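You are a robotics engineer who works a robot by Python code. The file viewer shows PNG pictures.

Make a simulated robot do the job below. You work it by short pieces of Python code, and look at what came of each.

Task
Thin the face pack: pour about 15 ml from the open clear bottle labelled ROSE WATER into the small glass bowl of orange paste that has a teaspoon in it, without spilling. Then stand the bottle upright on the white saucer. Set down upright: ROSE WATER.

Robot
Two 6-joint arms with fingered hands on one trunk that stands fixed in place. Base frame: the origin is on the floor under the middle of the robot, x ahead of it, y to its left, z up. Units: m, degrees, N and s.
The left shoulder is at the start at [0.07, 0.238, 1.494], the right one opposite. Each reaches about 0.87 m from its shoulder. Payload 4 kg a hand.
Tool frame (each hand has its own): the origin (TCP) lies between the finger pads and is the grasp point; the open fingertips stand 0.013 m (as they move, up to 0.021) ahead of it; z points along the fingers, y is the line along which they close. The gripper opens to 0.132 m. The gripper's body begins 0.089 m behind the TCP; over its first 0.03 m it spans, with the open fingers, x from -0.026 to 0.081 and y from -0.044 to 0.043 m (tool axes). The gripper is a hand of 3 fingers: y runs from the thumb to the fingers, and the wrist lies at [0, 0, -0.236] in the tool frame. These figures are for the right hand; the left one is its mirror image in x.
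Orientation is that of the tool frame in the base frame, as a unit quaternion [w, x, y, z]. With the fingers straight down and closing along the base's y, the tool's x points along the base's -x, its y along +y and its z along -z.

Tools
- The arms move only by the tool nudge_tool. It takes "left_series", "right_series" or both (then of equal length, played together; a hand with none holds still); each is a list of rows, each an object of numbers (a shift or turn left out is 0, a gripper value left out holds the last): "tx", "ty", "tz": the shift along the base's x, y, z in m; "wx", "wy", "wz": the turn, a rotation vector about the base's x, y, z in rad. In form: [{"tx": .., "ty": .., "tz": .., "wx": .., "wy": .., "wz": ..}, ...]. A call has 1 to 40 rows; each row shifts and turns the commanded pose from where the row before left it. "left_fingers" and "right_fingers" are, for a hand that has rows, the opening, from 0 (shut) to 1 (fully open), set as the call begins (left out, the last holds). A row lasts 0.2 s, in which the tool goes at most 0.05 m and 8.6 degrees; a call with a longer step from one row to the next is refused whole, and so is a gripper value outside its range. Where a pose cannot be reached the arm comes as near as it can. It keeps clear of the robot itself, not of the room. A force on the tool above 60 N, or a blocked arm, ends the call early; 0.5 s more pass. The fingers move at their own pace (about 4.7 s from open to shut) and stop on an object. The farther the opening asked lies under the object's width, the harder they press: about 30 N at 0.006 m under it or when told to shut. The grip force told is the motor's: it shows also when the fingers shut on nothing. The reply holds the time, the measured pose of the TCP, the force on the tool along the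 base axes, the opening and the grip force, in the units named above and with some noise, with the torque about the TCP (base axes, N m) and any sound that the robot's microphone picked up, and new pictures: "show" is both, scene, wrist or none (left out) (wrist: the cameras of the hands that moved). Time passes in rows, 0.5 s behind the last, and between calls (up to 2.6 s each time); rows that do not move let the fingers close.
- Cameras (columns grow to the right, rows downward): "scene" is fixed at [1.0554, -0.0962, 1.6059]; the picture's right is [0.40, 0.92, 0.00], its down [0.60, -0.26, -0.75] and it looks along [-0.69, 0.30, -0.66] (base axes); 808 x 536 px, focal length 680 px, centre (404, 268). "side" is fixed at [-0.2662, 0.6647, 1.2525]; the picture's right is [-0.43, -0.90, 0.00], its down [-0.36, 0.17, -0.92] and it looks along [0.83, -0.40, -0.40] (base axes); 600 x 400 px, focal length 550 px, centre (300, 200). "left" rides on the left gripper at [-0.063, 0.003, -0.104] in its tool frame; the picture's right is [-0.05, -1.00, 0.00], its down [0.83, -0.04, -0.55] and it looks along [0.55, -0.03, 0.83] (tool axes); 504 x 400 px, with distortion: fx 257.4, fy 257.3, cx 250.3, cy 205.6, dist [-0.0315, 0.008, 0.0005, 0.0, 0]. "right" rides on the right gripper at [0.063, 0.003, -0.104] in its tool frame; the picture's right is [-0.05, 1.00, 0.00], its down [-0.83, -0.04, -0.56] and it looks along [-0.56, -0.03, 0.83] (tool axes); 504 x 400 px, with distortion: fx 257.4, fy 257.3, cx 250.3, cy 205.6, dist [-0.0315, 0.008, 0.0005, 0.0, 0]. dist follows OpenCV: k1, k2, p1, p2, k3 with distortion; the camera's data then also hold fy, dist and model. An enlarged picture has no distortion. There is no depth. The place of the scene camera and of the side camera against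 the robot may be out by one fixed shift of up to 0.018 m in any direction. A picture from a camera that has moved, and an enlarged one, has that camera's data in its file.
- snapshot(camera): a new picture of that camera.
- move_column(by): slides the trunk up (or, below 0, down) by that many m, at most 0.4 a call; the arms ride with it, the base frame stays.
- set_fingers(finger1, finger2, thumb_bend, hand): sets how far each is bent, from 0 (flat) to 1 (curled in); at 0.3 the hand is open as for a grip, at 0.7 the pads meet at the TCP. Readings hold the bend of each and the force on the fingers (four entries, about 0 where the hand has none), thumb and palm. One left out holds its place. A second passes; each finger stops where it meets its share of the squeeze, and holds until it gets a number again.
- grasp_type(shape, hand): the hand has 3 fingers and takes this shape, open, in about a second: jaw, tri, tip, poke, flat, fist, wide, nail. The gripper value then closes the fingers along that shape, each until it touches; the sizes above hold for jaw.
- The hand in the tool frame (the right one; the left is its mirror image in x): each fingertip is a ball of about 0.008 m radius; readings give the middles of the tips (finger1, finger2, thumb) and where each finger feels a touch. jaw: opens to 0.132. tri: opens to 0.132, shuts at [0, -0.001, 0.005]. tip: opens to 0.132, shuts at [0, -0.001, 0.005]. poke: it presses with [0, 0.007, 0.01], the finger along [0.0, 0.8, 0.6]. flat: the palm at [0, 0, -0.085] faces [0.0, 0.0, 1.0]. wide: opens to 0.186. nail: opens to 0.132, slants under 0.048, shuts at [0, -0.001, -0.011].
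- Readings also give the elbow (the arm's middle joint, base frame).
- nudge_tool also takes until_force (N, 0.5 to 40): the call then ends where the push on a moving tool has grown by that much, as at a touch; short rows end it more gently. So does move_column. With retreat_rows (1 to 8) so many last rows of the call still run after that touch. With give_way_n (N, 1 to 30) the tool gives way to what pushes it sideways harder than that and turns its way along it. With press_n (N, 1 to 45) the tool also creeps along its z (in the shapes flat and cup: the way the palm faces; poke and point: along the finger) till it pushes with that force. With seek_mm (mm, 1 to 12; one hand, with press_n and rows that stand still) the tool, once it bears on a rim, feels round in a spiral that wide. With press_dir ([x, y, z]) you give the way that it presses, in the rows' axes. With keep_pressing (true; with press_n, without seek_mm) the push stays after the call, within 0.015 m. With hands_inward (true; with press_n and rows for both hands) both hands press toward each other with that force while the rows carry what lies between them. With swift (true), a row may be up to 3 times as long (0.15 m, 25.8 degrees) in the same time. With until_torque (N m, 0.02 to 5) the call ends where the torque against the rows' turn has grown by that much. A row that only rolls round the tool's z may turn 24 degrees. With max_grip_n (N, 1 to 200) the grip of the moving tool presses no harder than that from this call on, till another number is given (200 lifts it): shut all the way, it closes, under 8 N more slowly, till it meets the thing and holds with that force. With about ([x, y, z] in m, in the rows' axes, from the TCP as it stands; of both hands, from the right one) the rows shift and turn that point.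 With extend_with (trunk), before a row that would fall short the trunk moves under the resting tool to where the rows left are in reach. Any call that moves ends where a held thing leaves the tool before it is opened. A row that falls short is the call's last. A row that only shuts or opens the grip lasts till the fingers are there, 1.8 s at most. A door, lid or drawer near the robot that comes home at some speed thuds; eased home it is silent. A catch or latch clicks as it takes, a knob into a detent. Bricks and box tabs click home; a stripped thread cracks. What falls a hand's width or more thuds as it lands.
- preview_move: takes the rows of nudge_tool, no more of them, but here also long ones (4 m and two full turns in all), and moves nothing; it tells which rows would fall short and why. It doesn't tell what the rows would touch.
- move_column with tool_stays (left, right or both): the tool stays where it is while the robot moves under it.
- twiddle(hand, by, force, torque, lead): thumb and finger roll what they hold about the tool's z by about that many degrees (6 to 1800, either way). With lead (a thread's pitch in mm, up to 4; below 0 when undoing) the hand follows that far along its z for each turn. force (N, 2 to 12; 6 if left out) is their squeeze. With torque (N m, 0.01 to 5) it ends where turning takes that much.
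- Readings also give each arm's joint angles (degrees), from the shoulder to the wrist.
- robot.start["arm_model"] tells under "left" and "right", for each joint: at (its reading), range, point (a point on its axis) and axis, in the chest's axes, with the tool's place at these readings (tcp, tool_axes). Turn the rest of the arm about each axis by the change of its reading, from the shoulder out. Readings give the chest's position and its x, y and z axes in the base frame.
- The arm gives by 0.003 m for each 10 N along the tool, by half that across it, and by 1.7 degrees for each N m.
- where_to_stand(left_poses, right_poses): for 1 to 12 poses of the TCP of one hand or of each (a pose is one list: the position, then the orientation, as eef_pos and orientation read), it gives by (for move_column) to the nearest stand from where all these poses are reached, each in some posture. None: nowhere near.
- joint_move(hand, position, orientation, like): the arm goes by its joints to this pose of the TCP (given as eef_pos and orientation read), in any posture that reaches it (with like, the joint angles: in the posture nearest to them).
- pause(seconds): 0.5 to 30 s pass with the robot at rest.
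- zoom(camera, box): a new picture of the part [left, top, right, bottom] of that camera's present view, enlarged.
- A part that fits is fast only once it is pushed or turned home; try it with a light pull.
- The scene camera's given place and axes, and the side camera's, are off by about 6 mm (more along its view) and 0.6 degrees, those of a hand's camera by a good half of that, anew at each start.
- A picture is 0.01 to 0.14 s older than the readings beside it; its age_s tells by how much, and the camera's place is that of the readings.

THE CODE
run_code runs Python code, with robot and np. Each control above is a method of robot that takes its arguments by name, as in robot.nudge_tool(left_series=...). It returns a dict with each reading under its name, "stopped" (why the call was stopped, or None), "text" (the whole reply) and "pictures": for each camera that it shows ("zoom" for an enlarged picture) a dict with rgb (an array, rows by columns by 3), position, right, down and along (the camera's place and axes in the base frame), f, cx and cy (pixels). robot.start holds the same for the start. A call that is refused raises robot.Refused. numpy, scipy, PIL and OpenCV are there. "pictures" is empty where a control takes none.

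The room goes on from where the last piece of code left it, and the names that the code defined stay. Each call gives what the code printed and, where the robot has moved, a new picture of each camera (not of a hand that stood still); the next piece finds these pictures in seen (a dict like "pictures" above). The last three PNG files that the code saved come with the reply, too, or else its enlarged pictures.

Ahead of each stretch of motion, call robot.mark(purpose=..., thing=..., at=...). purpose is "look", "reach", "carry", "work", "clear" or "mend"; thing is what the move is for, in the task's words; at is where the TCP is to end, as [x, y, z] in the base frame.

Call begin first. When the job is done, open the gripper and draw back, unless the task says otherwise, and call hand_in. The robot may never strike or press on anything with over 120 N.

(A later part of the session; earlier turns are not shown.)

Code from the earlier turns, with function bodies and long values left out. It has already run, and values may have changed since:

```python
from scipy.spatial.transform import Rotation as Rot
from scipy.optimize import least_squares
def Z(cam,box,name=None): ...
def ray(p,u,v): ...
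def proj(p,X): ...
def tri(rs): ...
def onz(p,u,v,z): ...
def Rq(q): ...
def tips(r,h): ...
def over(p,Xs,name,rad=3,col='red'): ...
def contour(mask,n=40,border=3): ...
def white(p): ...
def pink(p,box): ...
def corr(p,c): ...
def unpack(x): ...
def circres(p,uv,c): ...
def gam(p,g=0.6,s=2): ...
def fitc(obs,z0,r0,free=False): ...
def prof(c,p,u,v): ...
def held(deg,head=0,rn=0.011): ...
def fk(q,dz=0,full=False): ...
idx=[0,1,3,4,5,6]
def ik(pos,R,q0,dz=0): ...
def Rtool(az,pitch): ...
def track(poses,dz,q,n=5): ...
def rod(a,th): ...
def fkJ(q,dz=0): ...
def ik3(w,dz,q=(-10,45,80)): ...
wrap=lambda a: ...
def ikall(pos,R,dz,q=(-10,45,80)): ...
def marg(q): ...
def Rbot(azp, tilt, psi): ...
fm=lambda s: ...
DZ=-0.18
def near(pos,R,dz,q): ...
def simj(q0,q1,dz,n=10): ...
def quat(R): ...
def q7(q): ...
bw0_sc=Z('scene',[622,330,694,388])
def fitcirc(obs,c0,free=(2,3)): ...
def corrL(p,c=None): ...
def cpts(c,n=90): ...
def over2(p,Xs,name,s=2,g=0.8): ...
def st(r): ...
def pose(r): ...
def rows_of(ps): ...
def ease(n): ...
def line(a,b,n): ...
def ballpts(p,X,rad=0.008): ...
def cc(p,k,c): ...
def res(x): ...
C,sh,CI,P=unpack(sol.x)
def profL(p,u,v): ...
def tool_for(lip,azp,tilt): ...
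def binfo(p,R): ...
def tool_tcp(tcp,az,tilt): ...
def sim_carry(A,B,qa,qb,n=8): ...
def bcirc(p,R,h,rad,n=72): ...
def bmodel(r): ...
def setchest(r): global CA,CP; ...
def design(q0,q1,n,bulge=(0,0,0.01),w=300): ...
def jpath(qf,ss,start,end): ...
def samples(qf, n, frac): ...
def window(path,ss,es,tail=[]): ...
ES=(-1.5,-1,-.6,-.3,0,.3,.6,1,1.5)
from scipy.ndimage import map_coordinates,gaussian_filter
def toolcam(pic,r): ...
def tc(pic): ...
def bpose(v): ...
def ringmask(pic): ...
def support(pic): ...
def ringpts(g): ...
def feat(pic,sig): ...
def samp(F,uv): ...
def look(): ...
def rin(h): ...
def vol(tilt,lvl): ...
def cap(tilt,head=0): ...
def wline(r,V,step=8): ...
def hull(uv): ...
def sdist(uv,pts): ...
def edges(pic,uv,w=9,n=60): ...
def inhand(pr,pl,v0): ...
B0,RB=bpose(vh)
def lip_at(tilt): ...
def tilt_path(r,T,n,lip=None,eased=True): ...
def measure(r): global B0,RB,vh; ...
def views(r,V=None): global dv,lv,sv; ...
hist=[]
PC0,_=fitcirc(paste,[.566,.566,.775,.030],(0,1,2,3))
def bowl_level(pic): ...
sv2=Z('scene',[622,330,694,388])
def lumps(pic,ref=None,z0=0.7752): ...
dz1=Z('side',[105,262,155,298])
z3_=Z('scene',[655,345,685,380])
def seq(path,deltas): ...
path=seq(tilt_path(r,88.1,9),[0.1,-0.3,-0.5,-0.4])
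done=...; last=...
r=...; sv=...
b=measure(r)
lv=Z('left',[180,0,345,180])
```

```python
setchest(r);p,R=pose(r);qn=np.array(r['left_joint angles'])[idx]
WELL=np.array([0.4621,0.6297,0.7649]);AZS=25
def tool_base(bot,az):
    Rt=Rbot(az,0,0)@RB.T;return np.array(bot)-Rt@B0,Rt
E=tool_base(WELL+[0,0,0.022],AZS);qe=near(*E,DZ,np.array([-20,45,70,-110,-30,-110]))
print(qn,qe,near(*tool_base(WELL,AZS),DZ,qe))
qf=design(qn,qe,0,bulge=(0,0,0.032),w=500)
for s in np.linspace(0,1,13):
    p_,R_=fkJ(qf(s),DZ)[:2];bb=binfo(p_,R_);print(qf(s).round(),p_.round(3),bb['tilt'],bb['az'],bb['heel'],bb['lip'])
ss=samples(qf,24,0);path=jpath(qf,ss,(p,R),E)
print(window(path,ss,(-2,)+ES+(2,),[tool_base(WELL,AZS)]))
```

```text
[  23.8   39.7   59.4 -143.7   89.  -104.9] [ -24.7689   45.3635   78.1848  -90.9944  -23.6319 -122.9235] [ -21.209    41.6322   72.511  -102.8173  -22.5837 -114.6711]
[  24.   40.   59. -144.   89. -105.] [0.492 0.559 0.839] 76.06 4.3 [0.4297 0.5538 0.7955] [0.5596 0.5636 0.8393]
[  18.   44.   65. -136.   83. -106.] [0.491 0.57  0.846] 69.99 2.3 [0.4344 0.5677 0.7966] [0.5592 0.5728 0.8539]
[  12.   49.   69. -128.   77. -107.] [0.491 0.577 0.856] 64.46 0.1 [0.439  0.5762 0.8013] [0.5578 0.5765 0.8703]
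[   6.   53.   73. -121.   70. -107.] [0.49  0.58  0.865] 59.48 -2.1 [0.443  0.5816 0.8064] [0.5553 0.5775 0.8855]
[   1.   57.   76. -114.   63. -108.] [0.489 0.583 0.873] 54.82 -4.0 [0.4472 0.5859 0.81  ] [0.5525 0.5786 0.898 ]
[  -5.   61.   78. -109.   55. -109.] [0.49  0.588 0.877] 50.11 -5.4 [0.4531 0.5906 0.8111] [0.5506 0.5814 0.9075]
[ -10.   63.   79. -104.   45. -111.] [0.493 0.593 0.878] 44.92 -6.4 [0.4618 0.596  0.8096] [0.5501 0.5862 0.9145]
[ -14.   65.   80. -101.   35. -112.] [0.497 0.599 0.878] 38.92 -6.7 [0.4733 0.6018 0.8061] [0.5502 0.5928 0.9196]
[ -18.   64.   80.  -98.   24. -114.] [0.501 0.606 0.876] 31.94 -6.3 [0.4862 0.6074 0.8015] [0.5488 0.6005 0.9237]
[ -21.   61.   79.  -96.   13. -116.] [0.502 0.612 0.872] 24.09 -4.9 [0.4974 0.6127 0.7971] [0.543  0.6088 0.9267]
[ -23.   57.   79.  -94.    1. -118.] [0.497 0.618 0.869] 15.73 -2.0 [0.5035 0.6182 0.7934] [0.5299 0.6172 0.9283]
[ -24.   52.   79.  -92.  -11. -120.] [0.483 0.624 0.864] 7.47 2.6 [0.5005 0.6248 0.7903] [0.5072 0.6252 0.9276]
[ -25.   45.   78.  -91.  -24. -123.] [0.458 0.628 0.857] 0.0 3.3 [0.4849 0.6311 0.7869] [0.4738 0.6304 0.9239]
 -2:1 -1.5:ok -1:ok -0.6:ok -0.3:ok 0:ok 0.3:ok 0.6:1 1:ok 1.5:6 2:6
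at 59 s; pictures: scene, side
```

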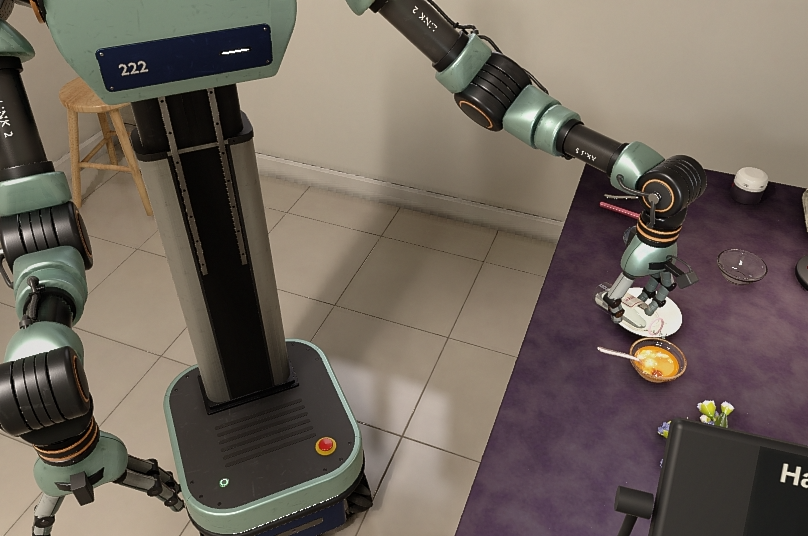

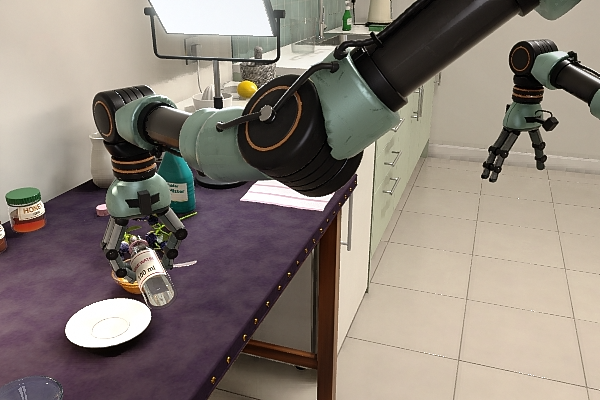

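```python
E=tool_base(WELL+[0,0,0.026],AZS);qe=near(*E,DZ,qe)
qf=design(qn,qe,0,bulge=(0,0,0.030),w=500)
ss=samples(qf,24,0);path=jpath(qf,ss,(p,R),E)
path=[(a,Rot.from_euler('z',-0.25*np.sin(np.pi*s),degrees=True).as_matrix()@b_) for (a,b_),s in zip(path,ss)]
print(window(path,ss,ES,[tool_base(WELL,AZS)]))
rows=rows_of(path)
if robot.preview_move(left_series=rows)['text'].startswith('every'):
    robot.mark(purpose='carry',thing='ROSE WATER bottle onto the white saucer',at=[float(v) for v in tool_base(WELL,AZS)[0]])
    r=robot.nudge_tool(left_series=rows,show='none');st(r)
    b=measure(r);p,R=pose(r);print('bottom',p+R@B0)
    WC=[*WELL,0.0245]
    l13=Z('left',[130,140,380,360]);over2(corrL(l13),np.concatenate([cpts(WC),cpts(CI['saucer'])]),'a.png')
    s13=Z('scene',[600,220,700,345]);over2(corr(s13,C['scene']),bmodel(r),'b.png',1.5)
    d13=Z('side',[50,210,200,355]);over2(corr(d13,C['side']),bmodel(r),'c.png',2)
```

```text
-1.5:ok -1:ok -0.6:ok -0.3:ok 0:ok 0.3:ok 0.6:ok 1:5 1.5:6
t 64.4 stopped None
  eef_pos [0.4577, 0.6289, 0.8603]
  orientation [0.606, -0.172, 0.765, 0.134]
  ft_force [-0.6, 0.7, -0.6]
  moment [0.01, 0.02, 0.03]
  finger_gap 0.0405
  gripper_force 19.8
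  finger forces [7.4, 10.1, 0.1, 0.0, 18.0, 0.0]
  fingertips [[-0.0127, 0.0285, 0.0048], [0.0122, 0.028, 0.0054], [0.0003, -0.0284, 0.0042]]
  joint angles [-26.1, 46.4, 0.0, 80.0, -88.3, -24.7, -124.4]
  chest [0.0023, 0.0007, 1.3146]
in hand: pitch 11.83 side 0.23 shift [ 0.0005  0.0007 -0.0026] rot [ 0.72 -1.43 -0.26] ring res 0.43 (60) lab res 0.49
t 64.4 {'tilt': np.float64(1.51), 'az': np.float64(41.7), 'lip': array([0.4714, 0.6393, 0.9264]), 'heel': array([0.477 , 0.6443, 0.7891])} cap 157.3
bottom [0.4599 0.6291 0.7897]
at 64 s; pictures: scene, left, side, a.png, b.png, c.png
```

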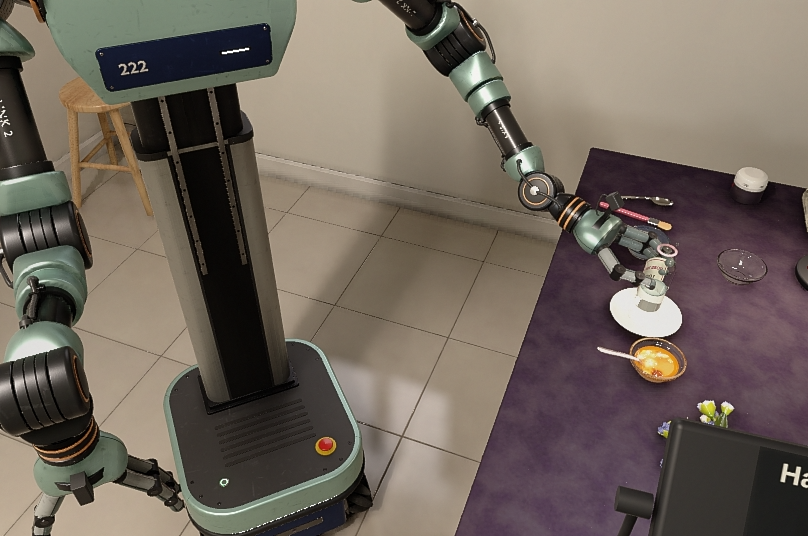

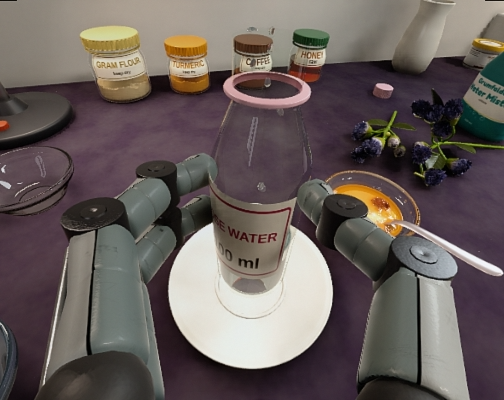

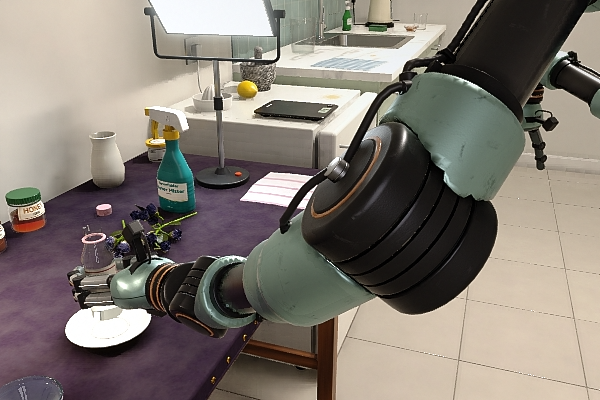

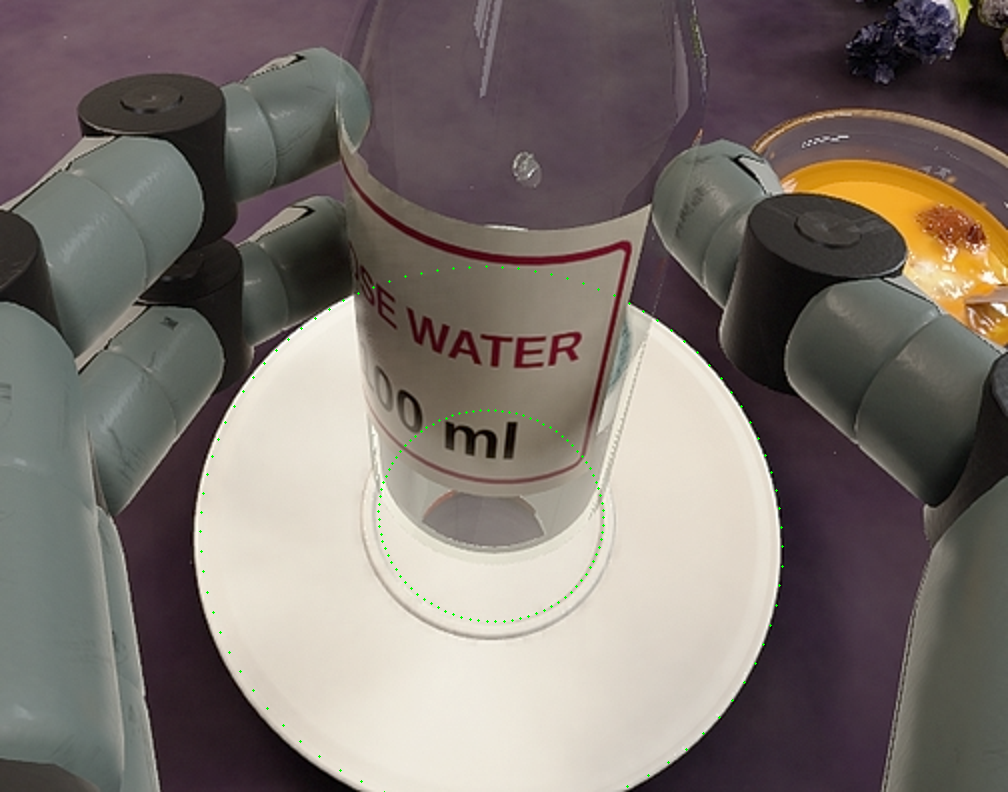

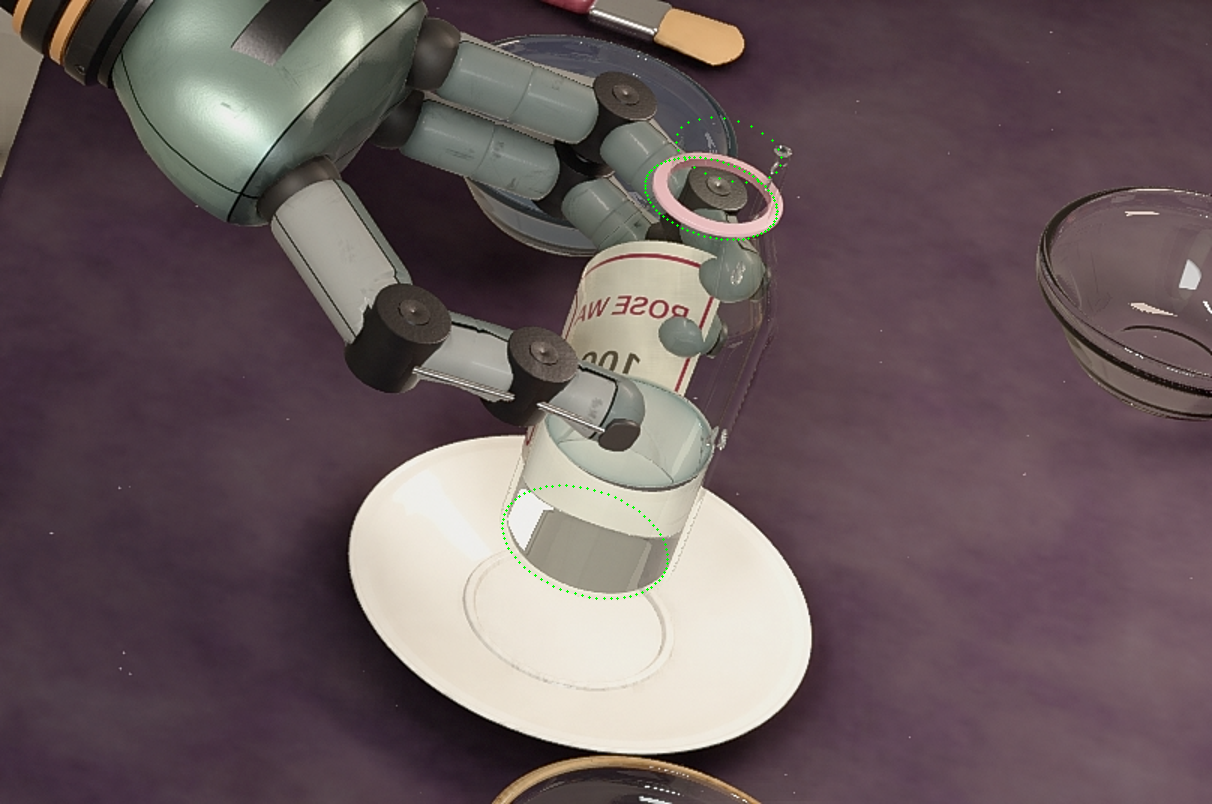

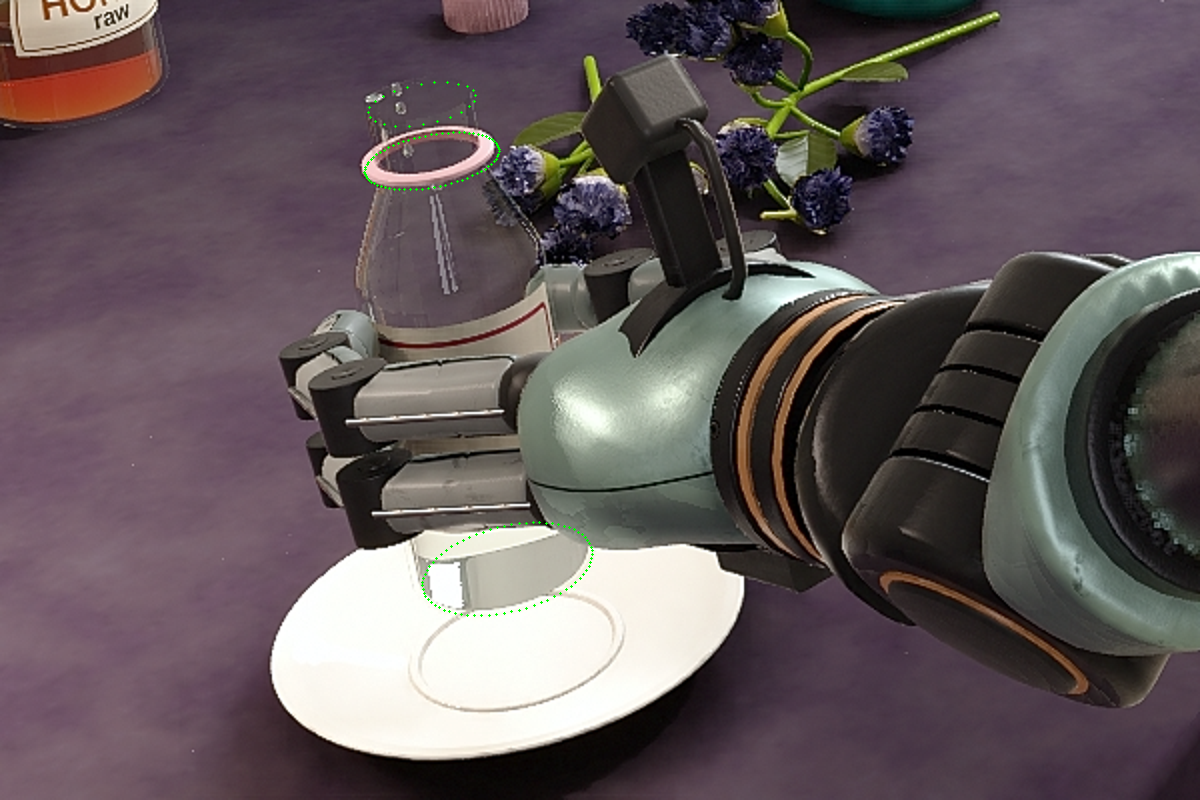

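```python
s14=Z('scene',[628,272,678,318]);gam(s14,1,1.5).save('a.png')
sau=np.array([[340,298],[260,365],[210,455],[194,540],[210,640],[260,722],[340,785],[640,785],[720,722],[768,635],[780,545],[760,445],[710,365],[650,315]])/2
SC,e=fitcirc([('x',corrL(l13),sau)],CI['saucer'],(0,1,2));print(SC,e,CI['saucer'])
```

```text
[0.4602 0.6298 0.778  0.0597] 0.43 [0.4621 0.6296 0.7761 0.0597]
at 64 s; pictures: a.png
```

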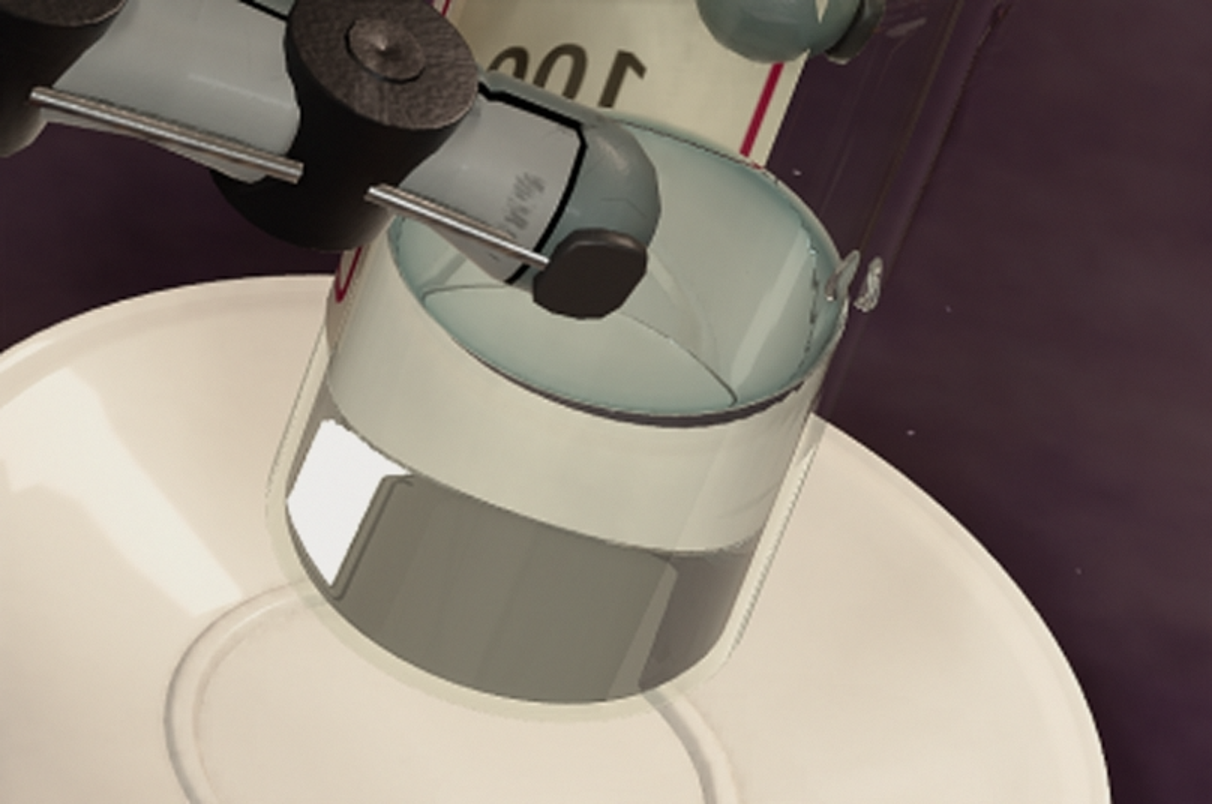

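```python
top=np.array([[386,228],[400,285],[450,350],[530,398],[610,421],[690,427],[770,408],[825,360],[846,295],[825,228],[770,172],[690,135],[620,116]])/1.5
bot=np.array([[290,530],[320,592],[390,652],[470,690],[560,703],[640,692],[700,660]])/1.5
q=corr(s14,C['scene']);a=(R@RB)[:,2];o=p+R@B0
def f(v):
    c=np.array([v[0],v[1],o[2]+0.0022]);cb=bcirc(p,R,0.0022,0.0213,240);cb=cb-cb.mean(0)+c
    return np.r_[sdist(proj(q,cb),bot)/q['f']*1.1,circres(q,top,np.r_[c+a*v[2],0.022])]*1000
so=least_squares(f,[o[0],o[1],0.04],x_scale=.01);print(so.x,so.fun.std(),'poured',(0.0498-so.x[2])*np.pi*.0213**2*1e6)
```

```text
[0.4588 0.6316 0.0381] 0.43984291313736495 poured 16.625564416820787
at 64 s; pictures: none, as the robot has not moved
```

```python
Rup=Rot.from_rotvec(np.cross(a,[0,0,1])).as_matrix()@R
tgt=np.array([0.4610,0.6297,0.7695])-Rup@B0
path=line((p,R),(tgt,Rup),6);rows=rows_of(path)+[dict(tz=-0.0008)]*11
print(robot.preview_move(left_series=rows)['text'])
r=robot.nudge_tool(left_series=rows,until_force=2.0,show='none');st(r)
b=measure(r);p,R=pose(r);print('bottom',p+R@B0)
l15=Z('left',[160,180,340,340]);gam(l15,1.3,2).save('a.png')
s15=Z('scene',[615,275,690,340]);gam(s15,1.3,1.5).save('b.png')
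d15=Z('side',[60,290,160,355]);gam(d15,1.3,2).save('c.png')
```

```text
every row is in reach
left fingertips at the last pose, as now bent (base frame): [[0.453, 0.657, 0.843], [0.448, 0.655, 0.819], [0.474, 0.604, 0.831]]
t 68.1 stopped stopped in row 16 (left hand): the force on the tool changed by as much as was asked; the commanded pose now lies on the row's line, as far along as the tool got
  eef_pos [0.4577, 0.628, 0.8363]
  orientation [0.612, -0.166, 0.76, 0.138]
  ft_force [-0.3, -0.6, -0.1]
  moment [0.01, 0.04, 0.02]
  finger_gap 0.0405
  gripper_force 20.2
  finger forces [7.5, 10.0, 0.0, 0.1, 18.1, 0.0]
  fingertips [[-0.0127, 0.0285, 0.0048], [0.0122, 0.028, 0.0054], [0.0003, -0.0284, 0.0042]]
  joint angles [-21.7, 41.3, 0.0, 72.8, -103.9, -24.2, -114.2]
  chest [0.0021, 0.0005, 1.3146]
in hand: pitch 12.10 side 0.22 shift [ 0.0004  0.0008 -0.0026] rot [ 0.7  -1.7  -0.25] ring res 0.49 (59) lab res 0.53
t 68.1 {'tilt': np.float64(0.2), 'az': np.float64(-24.6), 'lip': array([0.4722, 0.6244, 0.9028]), 'heel': array([0.4818, 0.62  , 0.7657])} cap 157.4
bottom [0.461  0.6295 0.7658]
at 68 s; pictures: scene, left, side, a.png, b.png, c.png
```

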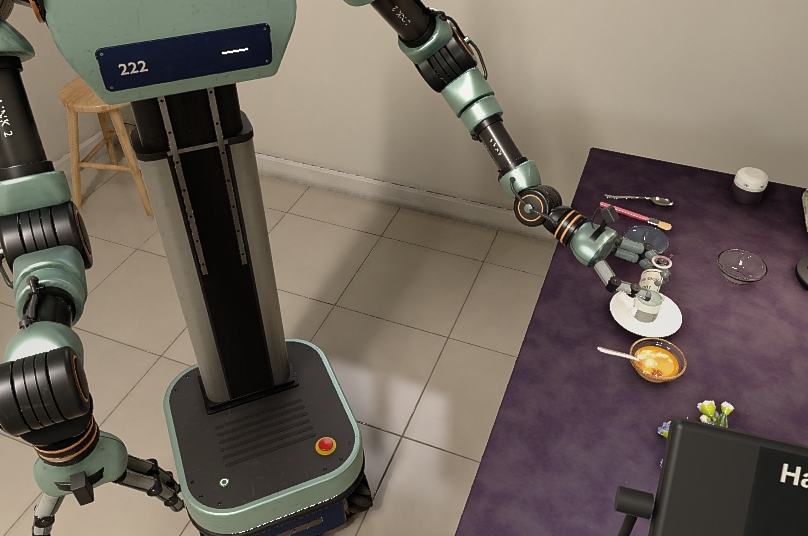

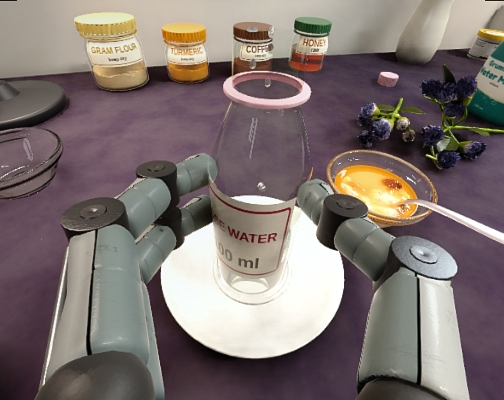

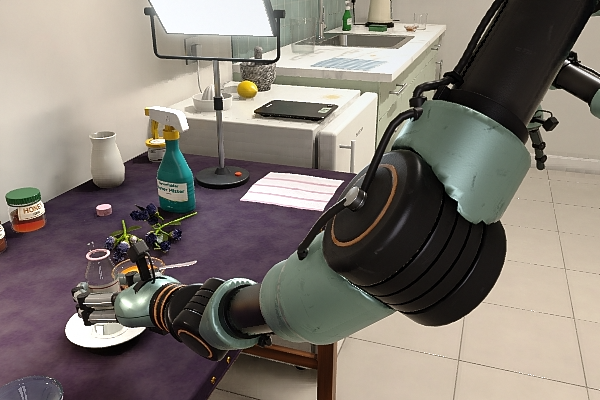

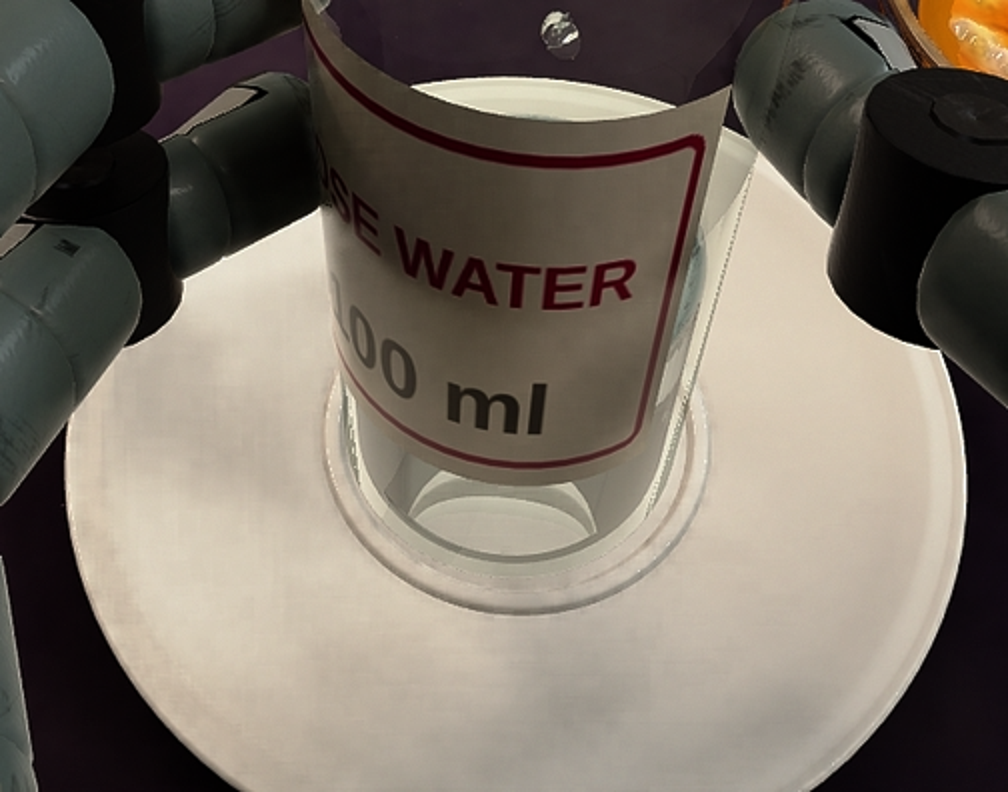

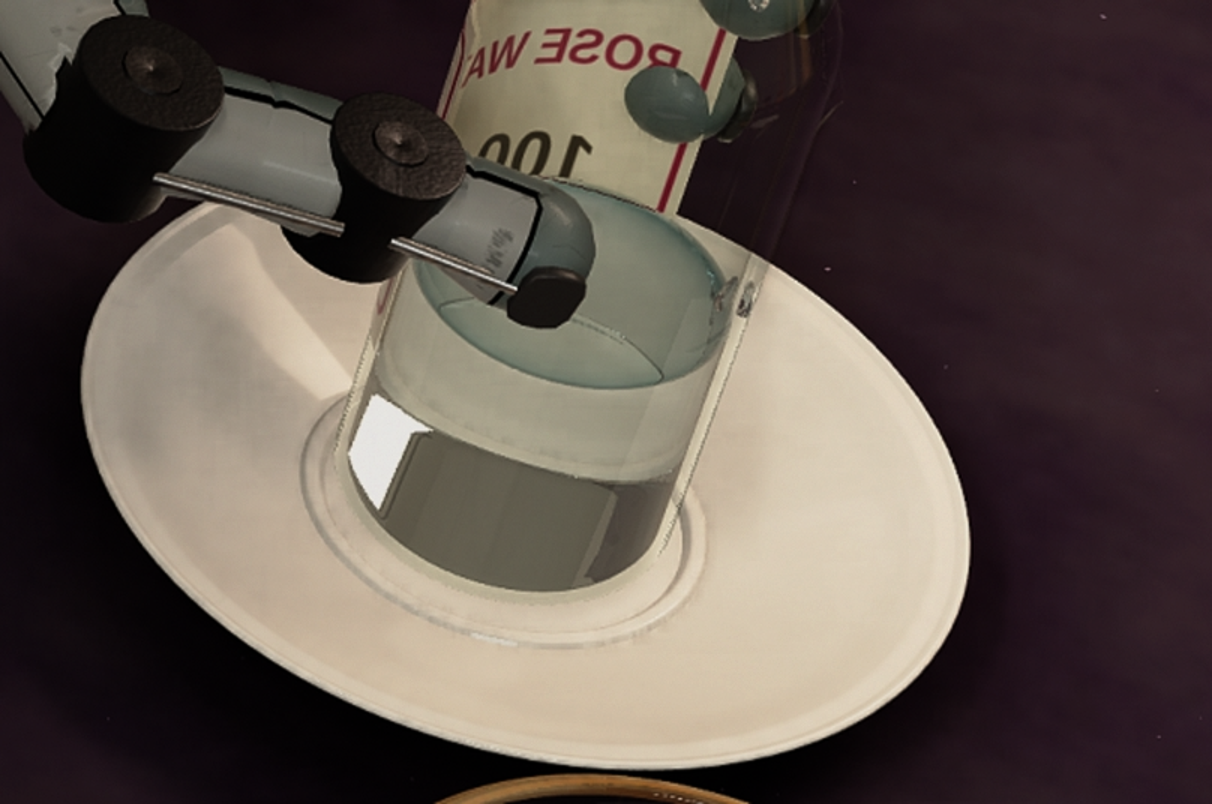

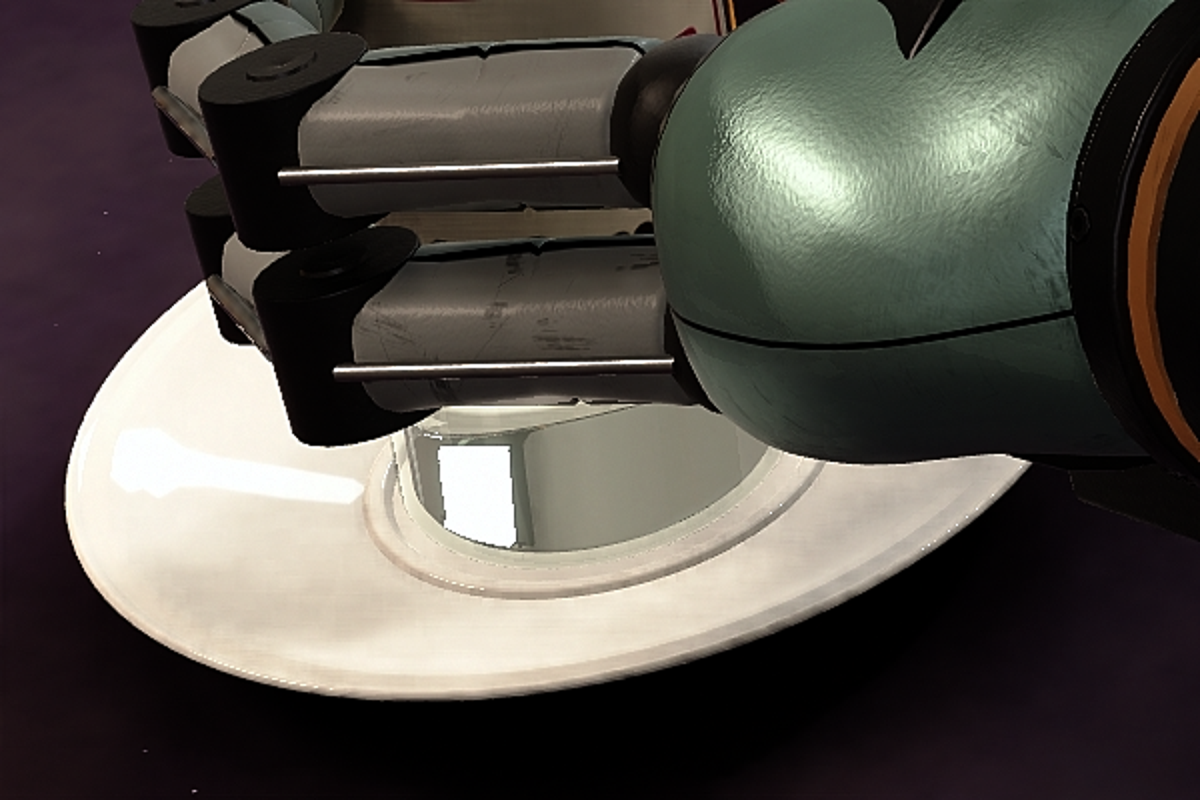

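```python
r=robot.pause(seconds=1.0);print([l for l in r['text'].split('\n') if 'left' in l and 'force' in l])
fz=r['left_ft_force'][2]
p,R=pose(r);END=p-0.12*R[:,2]+[0,0,0.015]
rows=[{}]*4+rows_of(line((p,R),(END,R),10));pv=robot.preview_move(left_series=rows)['text'];print(pv)
if fz>-0.5 and pv.startswith('every'):
    robot.mark(purpose='clear',thing='ROSE WATER bottle on the white saucer',at=[float(v) for v in END])
    r=robot.nudge_tool(left_series=rows,left_fingers=1.0,show='none');st(r)
    s16=Z('scene',[600,245,700,390]);gam(s16,0.9,1.5).save('a.png')
    s17=Z('scene',[615,275,690,340]);gam(s17,1.2,1.5).save('b.png')
    l16=Z('left',[150,20,430,260]);gam(l16,0.9,2).save('c.png')
```

```text
['left_ft_force: [-0.1, 0.1, -0.3]', 'left_mean force: [0.05, 0.01, -0.57]', 'left_gripper_force: 19.5', 'left_finger forces: [7.7, 10.1, 0.1, 0.0, 18.2, 0.0]']
every row is in reach
left fingertips at the last pose, as now bent (base frame): [[0.346, 0.607, 0.887], [0.342, 0.605, 0.863], [0.367, 0.554, 0.875]]
t 73.5 stopped None
  eef_pos [0.3521, 0.5781, 0.8764]
  orientation [0.612, -0.167, 0.761, 0.139]
  ft_force [-0.1, -0.2, 0.5]
  moment [0.02, -0.01, 0.0]
  finger_gap 0.1316
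  gripper_force 0.1
  finger forces [0.0, 0.1, 0.1, 0.0, 0.0, 0.1]
  fingertips [[-0.0115, 0.0741, 0.0049], [0.0109, 0.0746, 0.0053], [-0.0001, -0.0751, 0.0036]]
  joint angles [-51.0, 52.0, 0.0, 97.9, -83.0, -44.2, -124.5]
  chest [0.0018, 0.0016, 1.3145]
at 73 s; pictures: scene, left, side, a.png, b.png, c.png
```

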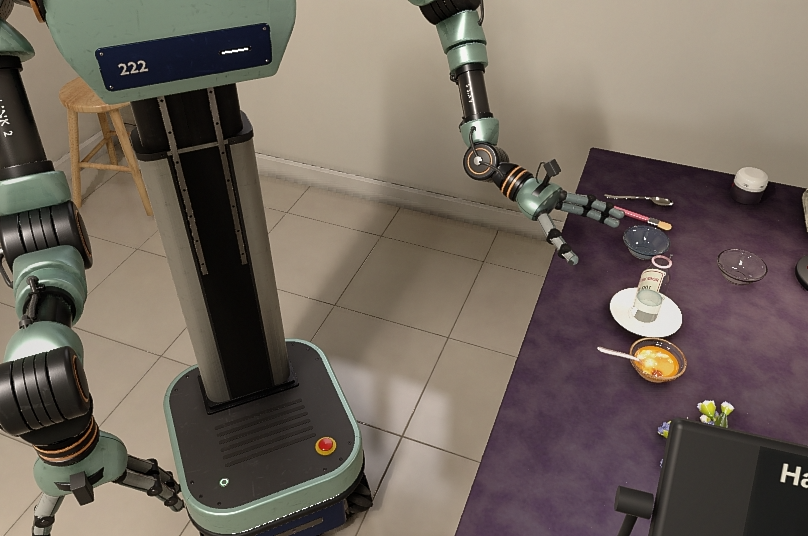

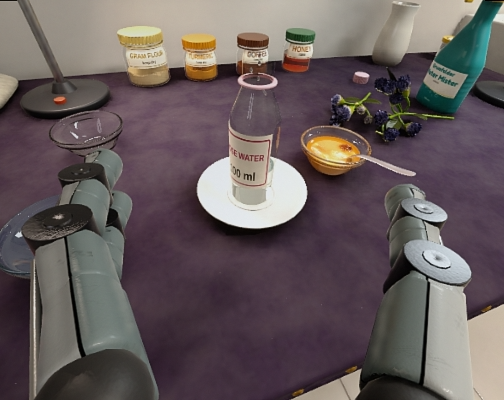

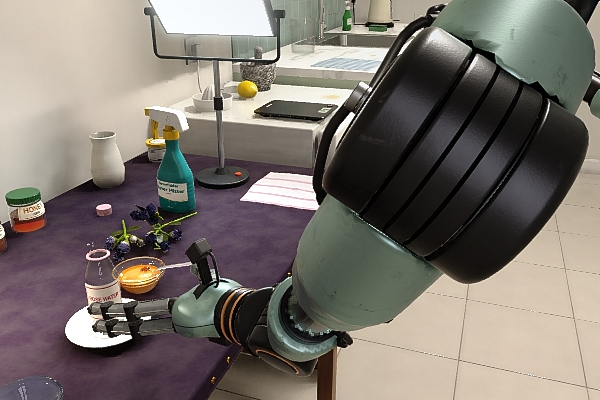

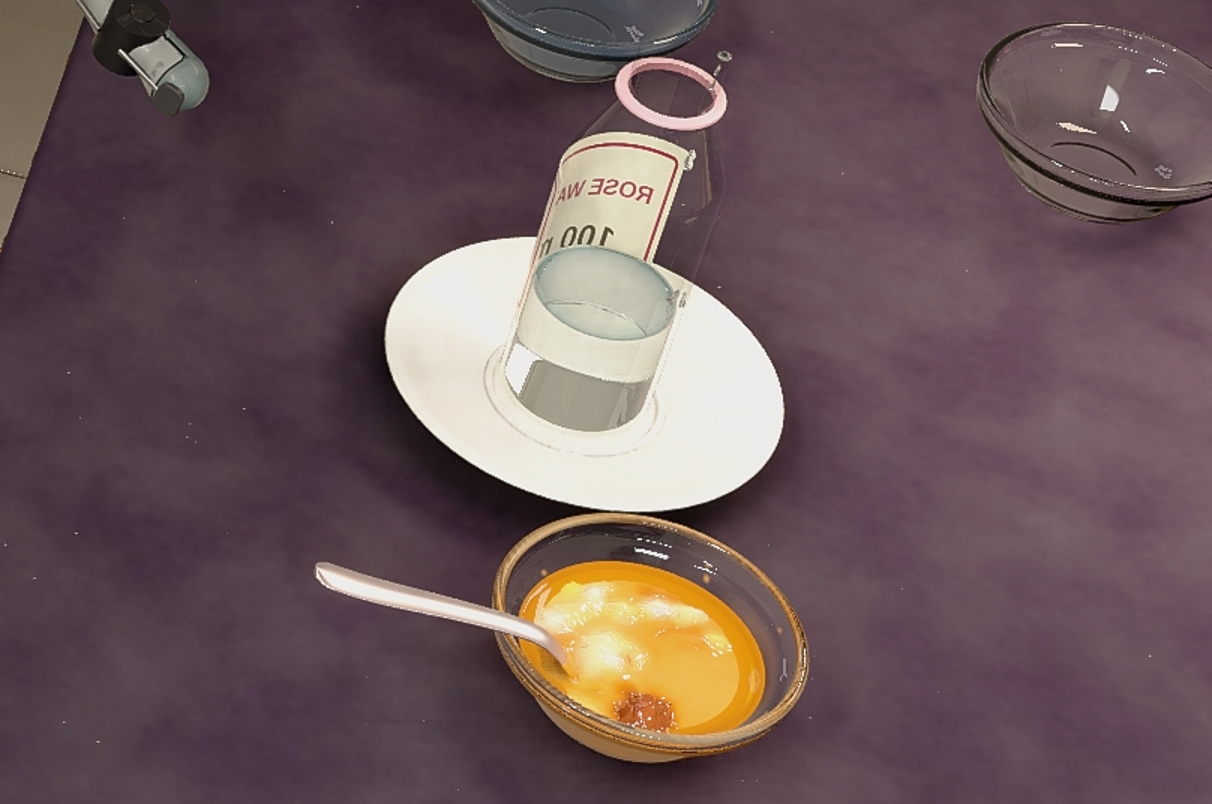

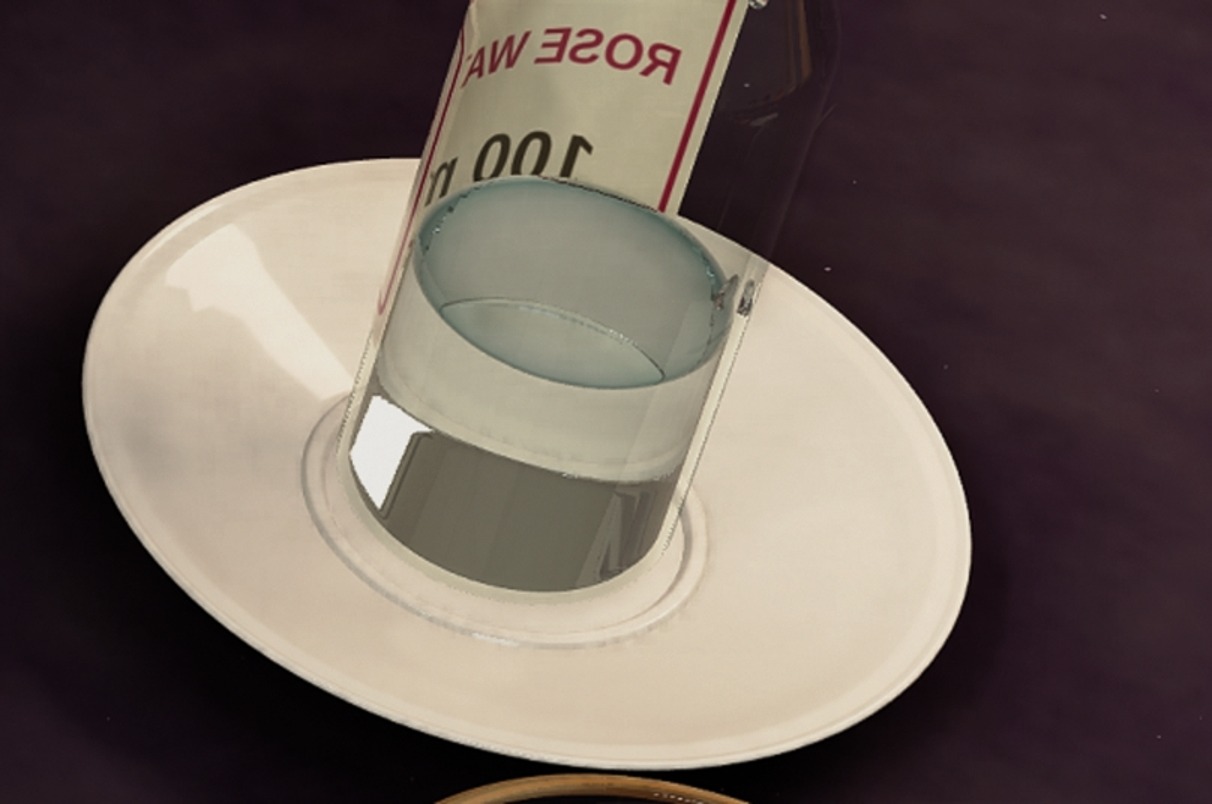

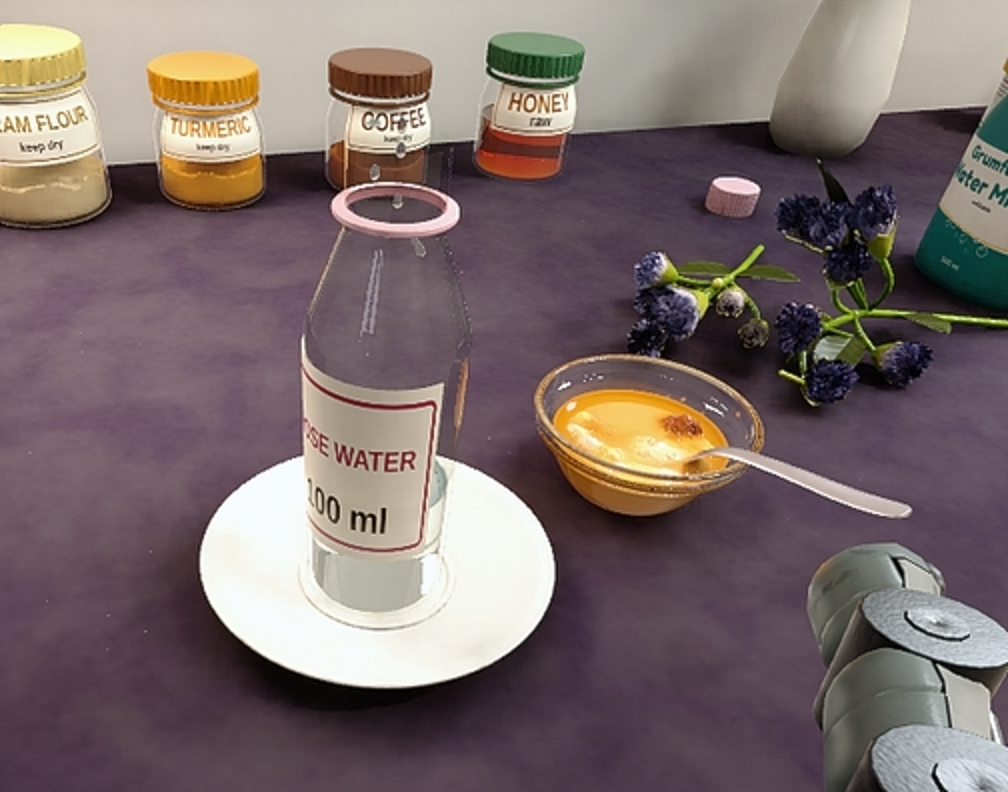

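```python
top=np.array([[413,250],[430,208],[475,183],[530,177],[600,189],[670,218],[715,260],[732,305],[715,355],[670,382],[610,388],[540,376],[470,340],[428,295]])/1.5
bot=np.array([[351,475],[380,525],[440,568],[500,588],[550,591],[600,582],[635,563]])/1.5
q=corr(s17,C['scene'])
so=least_squares(lambda v:np.r_[circres(q,bot,np.array([v[0],v[1],.7685,.0213])),circres(q,top,np.array([v[0],v[1],.7685+v[2],v[3]]))]*1000,[.461,.63,.04,.0215],x_scale=.01)
print(so.x,so.fun.std(),'left the bottle, ml:',(0.0498-so.x[2])*np.pi*.0213**2*1e6)
lumps(Z('scene',[622,330,694,388]))
```

```text
[0.4607 0.6303 0.0389 0.0211] 0.20678144033075363 left the bottle, ml: 15.510751977318924
rise 4.91 mm scale 1.108 res 0.44 V 14.7
at 73 s; pictures: 294_zoom.png
```

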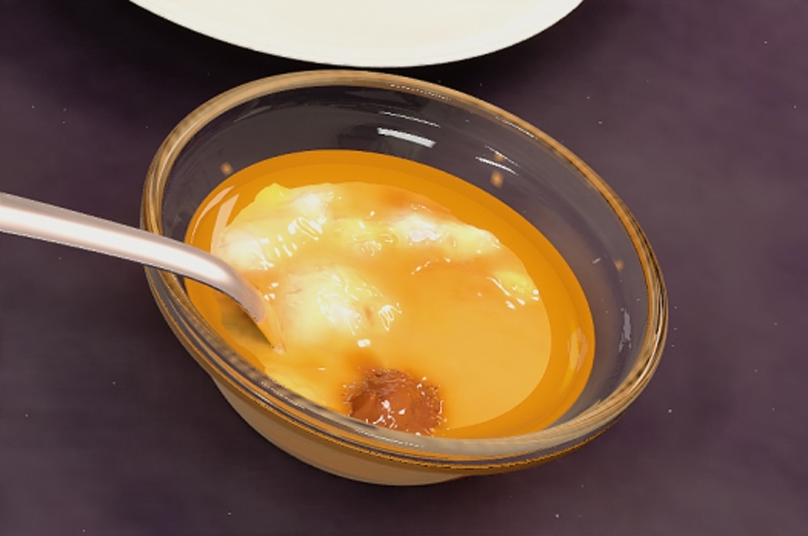

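Request:
hand_in()

```text
Handed in.
```

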